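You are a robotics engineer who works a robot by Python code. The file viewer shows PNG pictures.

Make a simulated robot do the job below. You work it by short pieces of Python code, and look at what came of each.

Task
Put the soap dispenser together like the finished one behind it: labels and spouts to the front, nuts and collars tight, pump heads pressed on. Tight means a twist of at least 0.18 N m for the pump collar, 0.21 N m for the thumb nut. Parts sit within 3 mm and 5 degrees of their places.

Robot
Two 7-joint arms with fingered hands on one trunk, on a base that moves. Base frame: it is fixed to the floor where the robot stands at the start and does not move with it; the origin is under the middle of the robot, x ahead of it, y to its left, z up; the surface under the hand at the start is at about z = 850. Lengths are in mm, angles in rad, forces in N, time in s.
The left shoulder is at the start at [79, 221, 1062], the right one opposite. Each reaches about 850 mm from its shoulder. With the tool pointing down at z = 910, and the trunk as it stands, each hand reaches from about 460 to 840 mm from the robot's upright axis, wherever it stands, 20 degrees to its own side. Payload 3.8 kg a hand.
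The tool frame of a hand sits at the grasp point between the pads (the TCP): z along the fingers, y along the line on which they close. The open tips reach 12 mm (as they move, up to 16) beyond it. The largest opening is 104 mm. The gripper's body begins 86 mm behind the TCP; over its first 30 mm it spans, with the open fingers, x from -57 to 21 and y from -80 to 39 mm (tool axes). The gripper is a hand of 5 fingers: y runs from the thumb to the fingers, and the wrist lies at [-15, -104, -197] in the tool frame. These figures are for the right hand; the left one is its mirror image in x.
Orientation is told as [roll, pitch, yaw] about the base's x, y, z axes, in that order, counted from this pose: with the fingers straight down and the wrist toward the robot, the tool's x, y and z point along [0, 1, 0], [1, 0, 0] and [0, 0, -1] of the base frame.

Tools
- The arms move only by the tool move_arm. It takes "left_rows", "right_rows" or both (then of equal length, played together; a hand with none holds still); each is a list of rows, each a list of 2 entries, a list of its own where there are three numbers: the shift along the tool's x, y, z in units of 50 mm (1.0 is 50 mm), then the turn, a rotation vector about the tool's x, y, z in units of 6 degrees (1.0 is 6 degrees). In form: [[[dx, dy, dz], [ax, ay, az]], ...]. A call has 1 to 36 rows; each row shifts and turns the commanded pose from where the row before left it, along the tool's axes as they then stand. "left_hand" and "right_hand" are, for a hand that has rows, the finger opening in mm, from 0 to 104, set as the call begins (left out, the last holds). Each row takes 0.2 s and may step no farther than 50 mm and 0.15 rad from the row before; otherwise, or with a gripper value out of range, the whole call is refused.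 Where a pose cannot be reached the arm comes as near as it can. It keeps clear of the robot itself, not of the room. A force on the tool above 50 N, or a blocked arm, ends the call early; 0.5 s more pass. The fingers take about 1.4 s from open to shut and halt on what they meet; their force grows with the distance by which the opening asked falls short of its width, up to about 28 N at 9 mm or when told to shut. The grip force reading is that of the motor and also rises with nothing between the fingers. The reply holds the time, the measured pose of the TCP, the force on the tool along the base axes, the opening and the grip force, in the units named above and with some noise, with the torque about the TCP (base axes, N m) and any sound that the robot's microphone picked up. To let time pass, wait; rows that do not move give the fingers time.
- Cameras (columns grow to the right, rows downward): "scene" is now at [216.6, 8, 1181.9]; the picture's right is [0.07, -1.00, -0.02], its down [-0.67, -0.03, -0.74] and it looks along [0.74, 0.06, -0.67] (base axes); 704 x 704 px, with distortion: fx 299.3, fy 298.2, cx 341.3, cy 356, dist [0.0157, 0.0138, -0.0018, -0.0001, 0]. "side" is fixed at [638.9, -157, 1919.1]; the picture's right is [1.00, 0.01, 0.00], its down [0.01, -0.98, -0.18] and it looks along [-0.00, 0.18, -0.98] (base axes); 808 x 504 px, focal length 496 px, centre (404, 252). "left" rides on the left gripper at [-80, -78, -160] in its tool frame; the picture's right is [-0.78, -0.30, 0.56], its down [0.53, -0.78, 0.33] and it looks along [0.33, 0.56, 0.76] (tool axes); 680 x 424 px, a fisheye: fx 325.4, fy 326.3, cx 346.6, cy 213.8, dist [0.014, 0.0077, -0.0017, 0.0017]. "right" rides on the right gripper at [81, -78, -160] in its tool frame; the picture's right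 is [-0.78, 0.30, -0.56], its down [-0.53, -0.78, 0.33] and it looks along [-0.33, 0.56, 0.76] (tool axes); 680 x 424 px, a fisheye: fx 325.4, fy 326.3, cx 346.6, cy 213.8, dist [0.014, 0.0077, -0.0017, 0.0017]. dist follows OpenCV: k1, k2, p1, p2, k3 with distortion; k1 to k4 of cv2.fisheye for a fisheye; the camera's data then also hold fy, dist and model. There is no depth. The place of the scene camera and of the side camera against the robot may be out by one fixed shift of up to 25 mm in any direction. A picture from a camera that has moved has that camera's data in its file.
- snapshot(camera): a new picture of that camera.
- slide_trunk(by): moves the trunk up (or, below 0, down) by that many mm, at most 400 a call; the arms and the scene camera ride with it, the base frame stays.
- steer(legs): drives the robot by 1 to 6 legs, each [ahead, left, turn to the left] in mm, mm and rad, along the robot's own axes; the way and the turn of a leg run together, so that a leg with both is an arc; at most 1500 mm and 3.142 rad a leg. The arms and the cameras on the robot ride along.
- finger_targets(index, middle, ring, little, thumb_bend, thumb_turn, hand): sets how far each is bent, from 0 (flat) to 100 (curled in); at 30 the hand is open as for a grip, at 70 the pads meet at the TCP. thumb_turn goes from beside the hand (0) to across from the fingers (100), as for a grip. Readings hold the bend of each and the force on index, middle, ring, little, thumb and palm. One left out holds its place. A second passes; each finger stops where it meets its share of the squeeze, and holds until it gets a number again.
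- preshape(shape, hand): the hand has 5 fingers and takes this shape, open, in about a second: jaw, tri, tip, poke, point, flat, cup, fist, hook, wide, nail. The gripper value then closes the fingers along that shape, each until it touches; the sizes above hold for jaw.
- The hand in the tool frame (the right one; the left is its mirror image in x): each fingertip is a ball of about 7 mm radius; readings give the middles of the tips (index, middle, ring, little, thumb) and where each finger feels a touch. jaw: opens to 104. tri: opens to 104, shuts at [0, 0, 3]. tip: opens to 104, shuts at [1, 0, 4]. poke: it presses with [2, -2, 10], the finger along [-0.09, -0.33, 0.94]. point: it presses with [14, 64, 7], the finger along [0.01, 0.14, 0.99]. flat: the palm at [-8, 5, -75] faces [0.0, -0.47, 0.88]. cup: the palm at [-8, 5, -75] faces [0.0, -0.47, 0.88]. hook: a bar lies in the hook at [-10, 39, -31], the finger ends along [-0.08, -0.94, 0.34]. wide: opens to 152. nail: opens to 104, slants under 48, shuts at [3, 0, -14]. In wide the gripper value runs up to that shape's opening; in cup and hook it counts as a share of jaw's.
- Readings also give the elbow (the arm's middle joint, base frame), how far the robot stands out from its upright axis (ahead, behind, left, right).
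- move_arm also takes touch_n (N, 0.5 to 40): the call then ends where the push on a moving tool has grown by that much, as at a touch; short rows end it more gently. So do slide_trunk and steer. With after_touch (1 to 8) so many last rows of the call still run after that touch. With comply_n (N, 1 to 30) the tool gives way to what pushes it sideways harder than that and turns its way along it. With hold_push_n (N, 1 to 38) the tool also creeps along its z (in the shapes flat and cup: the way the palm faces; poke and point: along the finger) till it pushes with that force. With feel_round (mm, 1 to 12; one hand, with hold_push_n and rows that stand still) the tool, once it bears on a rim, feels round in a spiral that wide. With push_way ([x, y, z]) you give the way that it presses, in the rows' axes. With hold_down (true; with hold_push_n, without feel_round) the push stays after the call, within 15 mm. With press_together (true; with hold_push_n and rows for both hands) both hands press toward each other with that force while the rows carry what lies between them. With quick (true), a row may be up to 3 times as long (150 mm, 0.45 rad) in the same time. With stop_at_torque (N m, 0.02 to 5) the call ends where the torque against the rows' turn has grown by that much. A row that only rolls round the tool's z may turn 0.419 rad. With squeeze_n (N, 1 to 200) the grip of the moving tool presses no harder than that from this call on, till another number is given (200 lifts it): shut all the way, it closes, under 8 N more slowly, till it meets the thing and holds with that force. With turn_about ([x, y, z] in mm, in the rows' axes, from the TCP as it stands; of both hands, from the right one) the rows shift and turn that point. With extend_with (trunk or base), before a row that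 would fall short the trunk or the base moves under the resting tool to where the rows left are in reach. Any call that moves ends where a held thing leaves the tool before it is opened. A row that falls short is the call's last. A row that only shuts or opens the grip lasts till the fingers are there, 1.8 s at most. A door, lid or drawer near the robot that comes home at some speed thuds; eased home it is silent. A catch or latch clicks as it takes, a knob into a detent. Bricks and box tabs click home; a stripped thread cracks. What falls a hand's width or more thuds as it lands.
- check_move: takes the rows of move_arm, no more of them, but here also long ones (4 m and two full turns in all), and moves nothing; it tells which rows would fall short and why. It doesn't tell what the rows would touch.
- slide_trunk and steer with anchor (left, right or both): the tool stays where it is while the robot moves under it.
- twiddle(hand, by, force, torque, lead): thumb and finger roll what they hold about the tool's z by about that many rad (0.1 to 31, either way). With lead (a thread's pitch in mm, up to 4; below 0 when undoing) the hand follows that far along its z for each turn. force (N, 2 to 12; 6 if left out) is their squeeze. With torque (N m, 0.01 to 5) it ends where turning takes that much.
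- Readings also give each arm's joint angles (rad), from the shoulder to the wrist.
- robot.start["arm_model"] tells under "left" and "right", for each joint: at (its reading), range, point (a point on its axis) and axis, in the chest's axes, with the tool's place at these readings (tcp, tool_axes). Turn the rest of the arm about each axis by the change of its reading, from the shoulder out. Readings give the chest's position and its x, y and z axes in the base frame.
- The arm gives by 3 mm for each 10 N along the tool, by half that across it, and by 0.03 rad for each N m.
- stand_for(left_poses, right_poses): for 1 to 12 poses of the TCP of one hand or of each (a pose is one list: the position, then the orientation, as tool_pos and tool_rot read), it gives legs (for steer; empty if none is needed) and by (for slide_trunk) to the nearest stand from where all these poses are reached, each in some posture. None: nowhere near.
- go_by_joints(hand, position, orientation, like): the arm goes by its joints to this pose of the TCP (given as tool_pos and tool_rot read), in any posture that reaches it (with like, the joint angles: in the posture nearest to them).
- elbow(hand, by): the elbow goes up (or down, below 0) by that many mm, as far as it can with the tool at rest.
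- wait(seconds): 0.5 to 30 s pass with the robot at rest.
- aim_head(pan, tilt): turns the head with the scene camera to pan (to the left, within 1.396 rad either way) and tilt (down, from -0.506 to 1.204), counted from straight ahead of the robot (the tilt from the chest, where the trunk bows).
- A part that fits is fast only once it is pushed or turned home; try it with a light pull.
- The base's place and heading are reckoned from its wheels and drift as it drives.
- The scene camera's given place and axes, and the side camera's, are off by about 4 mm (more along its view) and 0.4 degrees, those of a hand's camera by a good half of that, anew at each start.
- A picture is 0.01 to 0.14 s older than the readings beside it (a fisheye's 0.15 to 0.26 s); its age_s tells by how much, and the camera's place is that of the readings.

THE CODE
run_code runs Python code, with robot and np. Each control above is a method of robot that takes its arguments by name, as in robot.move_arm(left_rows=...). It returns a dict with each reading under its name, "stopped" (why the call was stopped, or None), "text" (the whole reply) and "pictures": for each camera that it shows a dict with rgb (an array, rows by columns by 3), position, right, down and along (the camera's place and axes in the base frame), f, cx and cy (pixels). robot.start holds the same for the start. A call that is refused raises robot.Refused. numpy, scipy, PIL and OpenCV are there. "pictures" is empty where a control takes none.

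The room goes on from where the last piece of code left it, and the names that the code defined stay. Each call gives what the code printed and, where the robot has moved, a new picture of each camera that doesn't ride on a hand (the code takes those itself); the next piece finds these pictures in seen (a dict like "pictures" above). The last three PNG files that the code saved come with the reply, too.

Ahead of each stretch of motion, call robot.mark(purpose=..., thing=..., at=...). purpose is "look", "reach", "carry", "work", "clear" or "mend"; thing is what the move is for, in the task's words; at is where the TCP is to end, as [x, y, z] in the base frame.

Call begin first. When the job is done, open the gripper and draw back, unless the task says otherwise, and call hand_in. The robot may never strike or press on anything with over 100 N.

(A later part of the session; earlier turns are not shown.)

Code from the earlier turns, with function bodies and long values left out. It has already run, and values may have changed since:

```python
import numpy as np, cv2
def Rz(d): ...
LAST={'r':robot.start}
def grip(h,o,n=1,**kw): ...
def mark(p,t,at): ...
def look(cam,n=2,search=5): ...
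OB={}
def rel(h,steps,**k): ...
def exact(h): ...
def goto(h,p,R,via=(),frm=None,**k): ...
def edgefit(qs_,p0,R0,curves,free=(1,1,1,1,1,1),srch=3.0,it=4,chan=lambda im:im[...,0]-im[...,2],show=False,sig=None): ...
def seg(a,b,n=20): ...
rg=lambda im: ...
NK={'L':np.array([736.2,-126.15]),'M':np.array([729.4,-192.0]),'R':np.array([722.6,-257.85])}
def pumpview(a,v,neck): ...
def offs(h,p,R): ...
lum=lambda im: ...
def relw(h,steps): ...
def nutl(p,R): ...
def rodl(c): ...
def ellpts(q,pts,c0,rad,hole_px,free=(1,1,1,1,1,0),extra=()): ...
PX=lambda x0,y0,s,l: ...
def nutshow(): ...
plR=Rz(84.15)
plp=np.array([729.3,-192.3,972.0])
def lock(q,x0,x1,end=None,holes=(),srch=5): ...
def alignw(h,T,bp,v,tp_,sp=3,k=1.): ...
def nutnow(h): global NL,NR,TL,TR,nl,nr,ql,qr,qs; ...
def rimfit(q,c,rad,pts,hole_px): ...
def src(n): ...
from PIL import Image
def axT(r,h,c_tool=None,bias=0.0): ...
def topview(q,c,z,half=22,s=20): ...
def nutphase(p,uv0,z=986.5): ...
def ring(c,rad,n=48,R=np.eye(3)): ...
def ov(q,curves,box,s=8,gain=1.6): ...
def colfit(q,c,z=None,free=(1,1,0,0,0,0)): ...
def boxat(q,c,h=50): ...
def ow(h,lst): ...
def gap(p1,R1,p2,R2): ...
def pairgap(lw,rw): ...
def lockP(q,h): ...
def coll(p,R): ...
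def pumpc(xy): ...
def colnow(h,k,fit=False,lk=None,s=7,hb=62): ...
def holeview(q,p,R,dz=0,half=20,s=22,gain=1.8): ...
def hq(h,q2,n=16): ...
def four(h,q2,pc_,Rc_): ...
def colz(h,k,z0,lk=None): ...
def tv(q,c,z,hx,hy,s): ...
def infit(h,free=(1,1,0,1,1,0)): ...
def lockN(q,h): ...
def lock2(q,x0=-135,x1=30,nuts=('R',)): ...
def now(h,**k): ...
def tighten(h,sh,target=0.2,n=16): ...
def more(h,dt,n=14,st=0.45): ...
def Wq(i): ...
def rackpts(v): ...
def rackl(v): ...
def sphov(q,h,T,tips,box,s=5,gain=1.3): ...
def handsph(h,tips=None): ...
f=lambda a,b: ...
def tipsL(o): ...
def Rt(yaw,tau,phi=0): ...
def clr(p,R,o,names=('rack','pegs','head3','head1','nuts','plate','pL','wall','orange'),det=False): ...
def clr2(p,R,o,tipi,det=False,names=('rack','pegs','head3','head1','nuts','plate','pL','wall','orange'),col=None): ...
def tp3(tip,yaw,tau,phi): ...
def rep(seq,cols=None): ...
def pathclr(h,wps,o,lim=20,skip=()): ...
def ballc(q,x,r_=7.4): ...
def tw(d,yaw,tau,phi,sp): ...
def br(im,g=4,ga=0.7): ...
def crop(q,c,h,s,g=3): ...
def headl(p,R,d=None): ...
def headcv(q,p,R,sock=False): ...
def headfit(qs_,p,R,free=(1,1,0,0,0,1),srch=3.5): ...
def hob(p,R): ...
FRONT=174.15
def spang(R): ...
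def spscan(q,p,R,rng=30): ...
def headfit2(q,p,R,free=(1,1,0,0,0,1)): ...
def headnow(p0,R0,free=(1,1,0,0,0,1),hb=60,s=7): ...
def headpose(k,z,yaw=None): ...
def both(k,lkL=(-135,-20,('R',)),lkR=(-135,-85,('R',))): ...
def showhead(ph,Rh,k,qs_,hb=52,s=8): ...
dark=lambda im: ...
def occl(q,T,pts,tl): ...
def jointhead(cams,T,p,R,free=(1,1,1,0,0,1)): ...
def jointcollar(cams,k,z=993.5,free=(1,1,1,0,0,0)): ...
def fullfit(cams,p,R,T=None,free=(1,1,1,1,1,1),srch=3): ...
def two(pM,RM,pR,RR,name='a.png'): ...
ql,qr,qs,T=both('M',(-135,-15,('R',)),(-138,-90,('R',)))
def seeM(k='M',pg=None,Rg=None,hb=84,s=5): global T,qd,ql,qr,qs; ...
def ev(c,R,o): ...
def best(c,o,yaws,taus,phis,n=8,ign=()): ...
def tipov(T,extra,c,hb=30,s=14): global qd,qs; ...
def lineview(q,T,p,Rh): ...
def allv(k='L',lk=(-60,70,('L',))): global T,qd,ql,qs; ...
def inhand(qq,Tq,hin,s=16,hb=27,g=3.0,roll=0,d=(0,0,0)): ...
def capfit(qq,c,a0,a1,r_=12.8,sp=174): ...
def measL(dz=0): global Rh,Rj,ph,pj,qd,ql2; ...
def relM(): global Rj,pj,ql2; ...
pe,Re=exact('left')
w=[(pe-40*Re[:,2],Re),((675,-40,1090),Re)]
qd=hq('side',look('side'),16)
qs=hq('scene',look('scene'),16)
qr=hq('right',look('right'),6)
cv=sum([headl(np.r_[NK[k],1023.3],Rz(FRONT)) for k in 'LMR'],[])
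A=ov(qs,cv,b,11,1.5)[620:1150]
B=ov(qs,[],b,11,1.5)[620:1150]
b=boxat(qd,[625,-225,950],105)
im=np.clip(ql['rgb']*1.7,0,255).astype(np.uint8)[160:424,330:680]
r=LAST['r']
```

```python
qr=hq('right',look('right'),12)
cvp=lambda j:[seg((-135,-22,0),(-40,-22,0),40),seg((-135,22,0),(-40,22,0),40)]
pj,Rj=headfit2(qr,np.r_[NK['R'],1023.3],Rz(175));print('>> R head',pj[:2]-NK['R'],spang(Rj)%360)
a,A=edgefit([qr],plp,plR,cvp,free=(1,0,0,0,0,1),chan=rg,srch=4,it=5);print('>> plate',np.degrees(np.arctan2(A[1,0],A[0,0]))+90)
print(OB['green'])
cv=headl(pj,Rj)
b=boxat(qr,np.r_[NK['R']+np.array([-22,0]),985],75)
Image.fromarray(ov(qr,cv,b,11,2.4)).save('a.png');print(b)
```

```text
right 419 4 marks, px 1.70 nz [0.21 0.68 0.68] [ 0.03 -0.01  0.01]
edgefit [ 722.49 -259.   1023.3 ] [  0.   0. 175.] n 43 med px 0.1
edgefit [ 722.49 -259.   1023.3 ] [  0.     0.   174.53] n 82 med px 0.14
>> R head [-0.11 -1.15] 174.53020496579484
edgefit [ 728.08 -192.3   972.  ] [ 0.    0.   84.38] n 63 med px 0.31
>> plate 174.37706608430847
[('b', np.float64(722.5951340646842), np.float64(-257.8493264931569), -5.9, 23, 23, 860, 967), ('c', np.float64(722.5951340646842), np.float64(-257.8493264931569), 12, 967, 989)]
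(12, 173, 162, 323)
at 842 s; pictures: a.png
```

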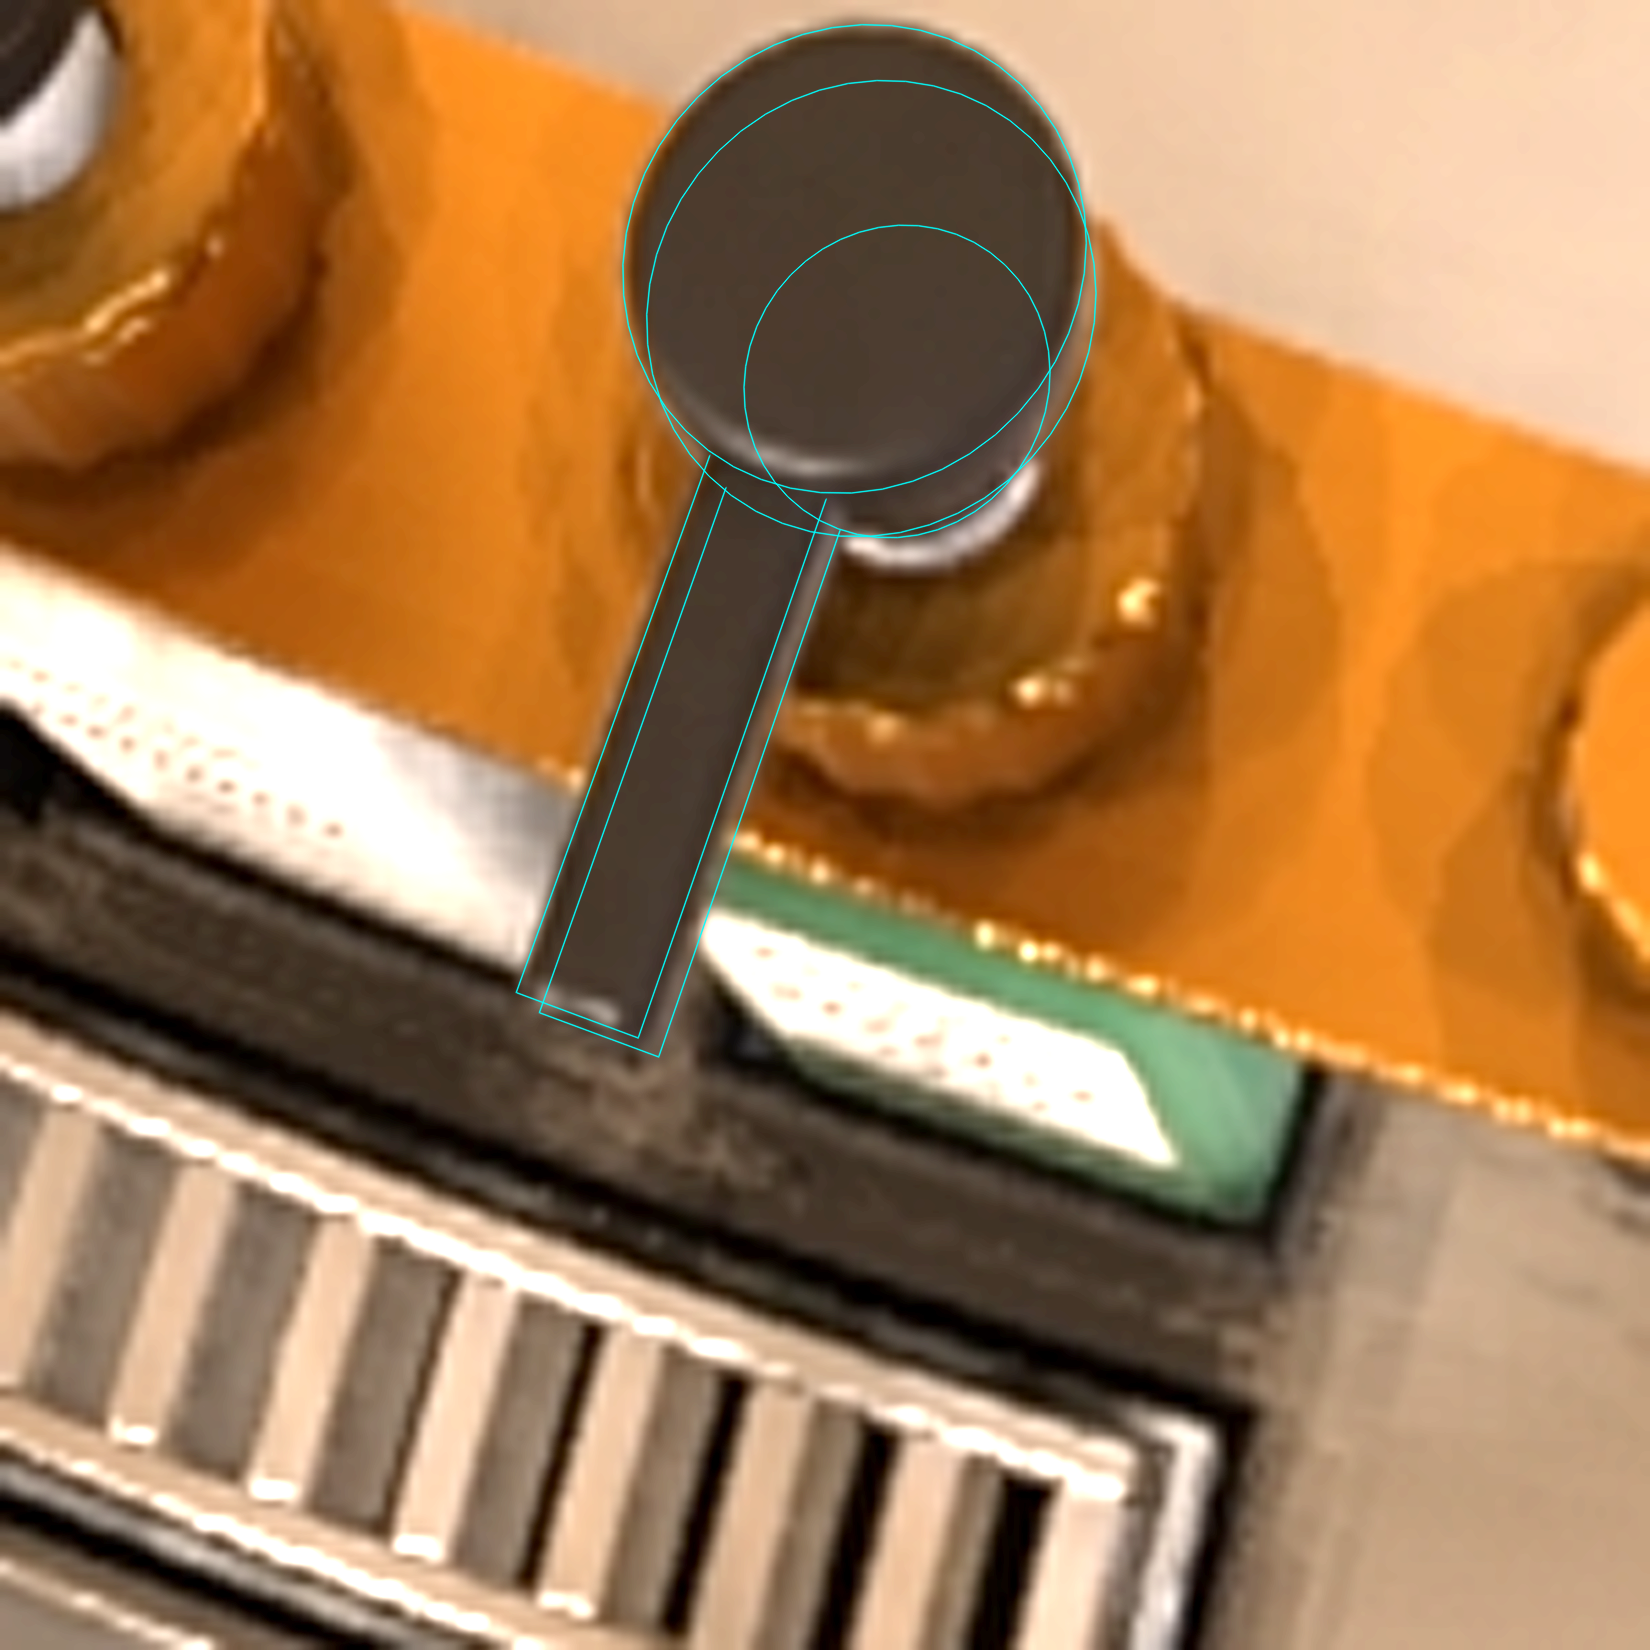

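Request:
hand_in()

```text
Handed in.
```

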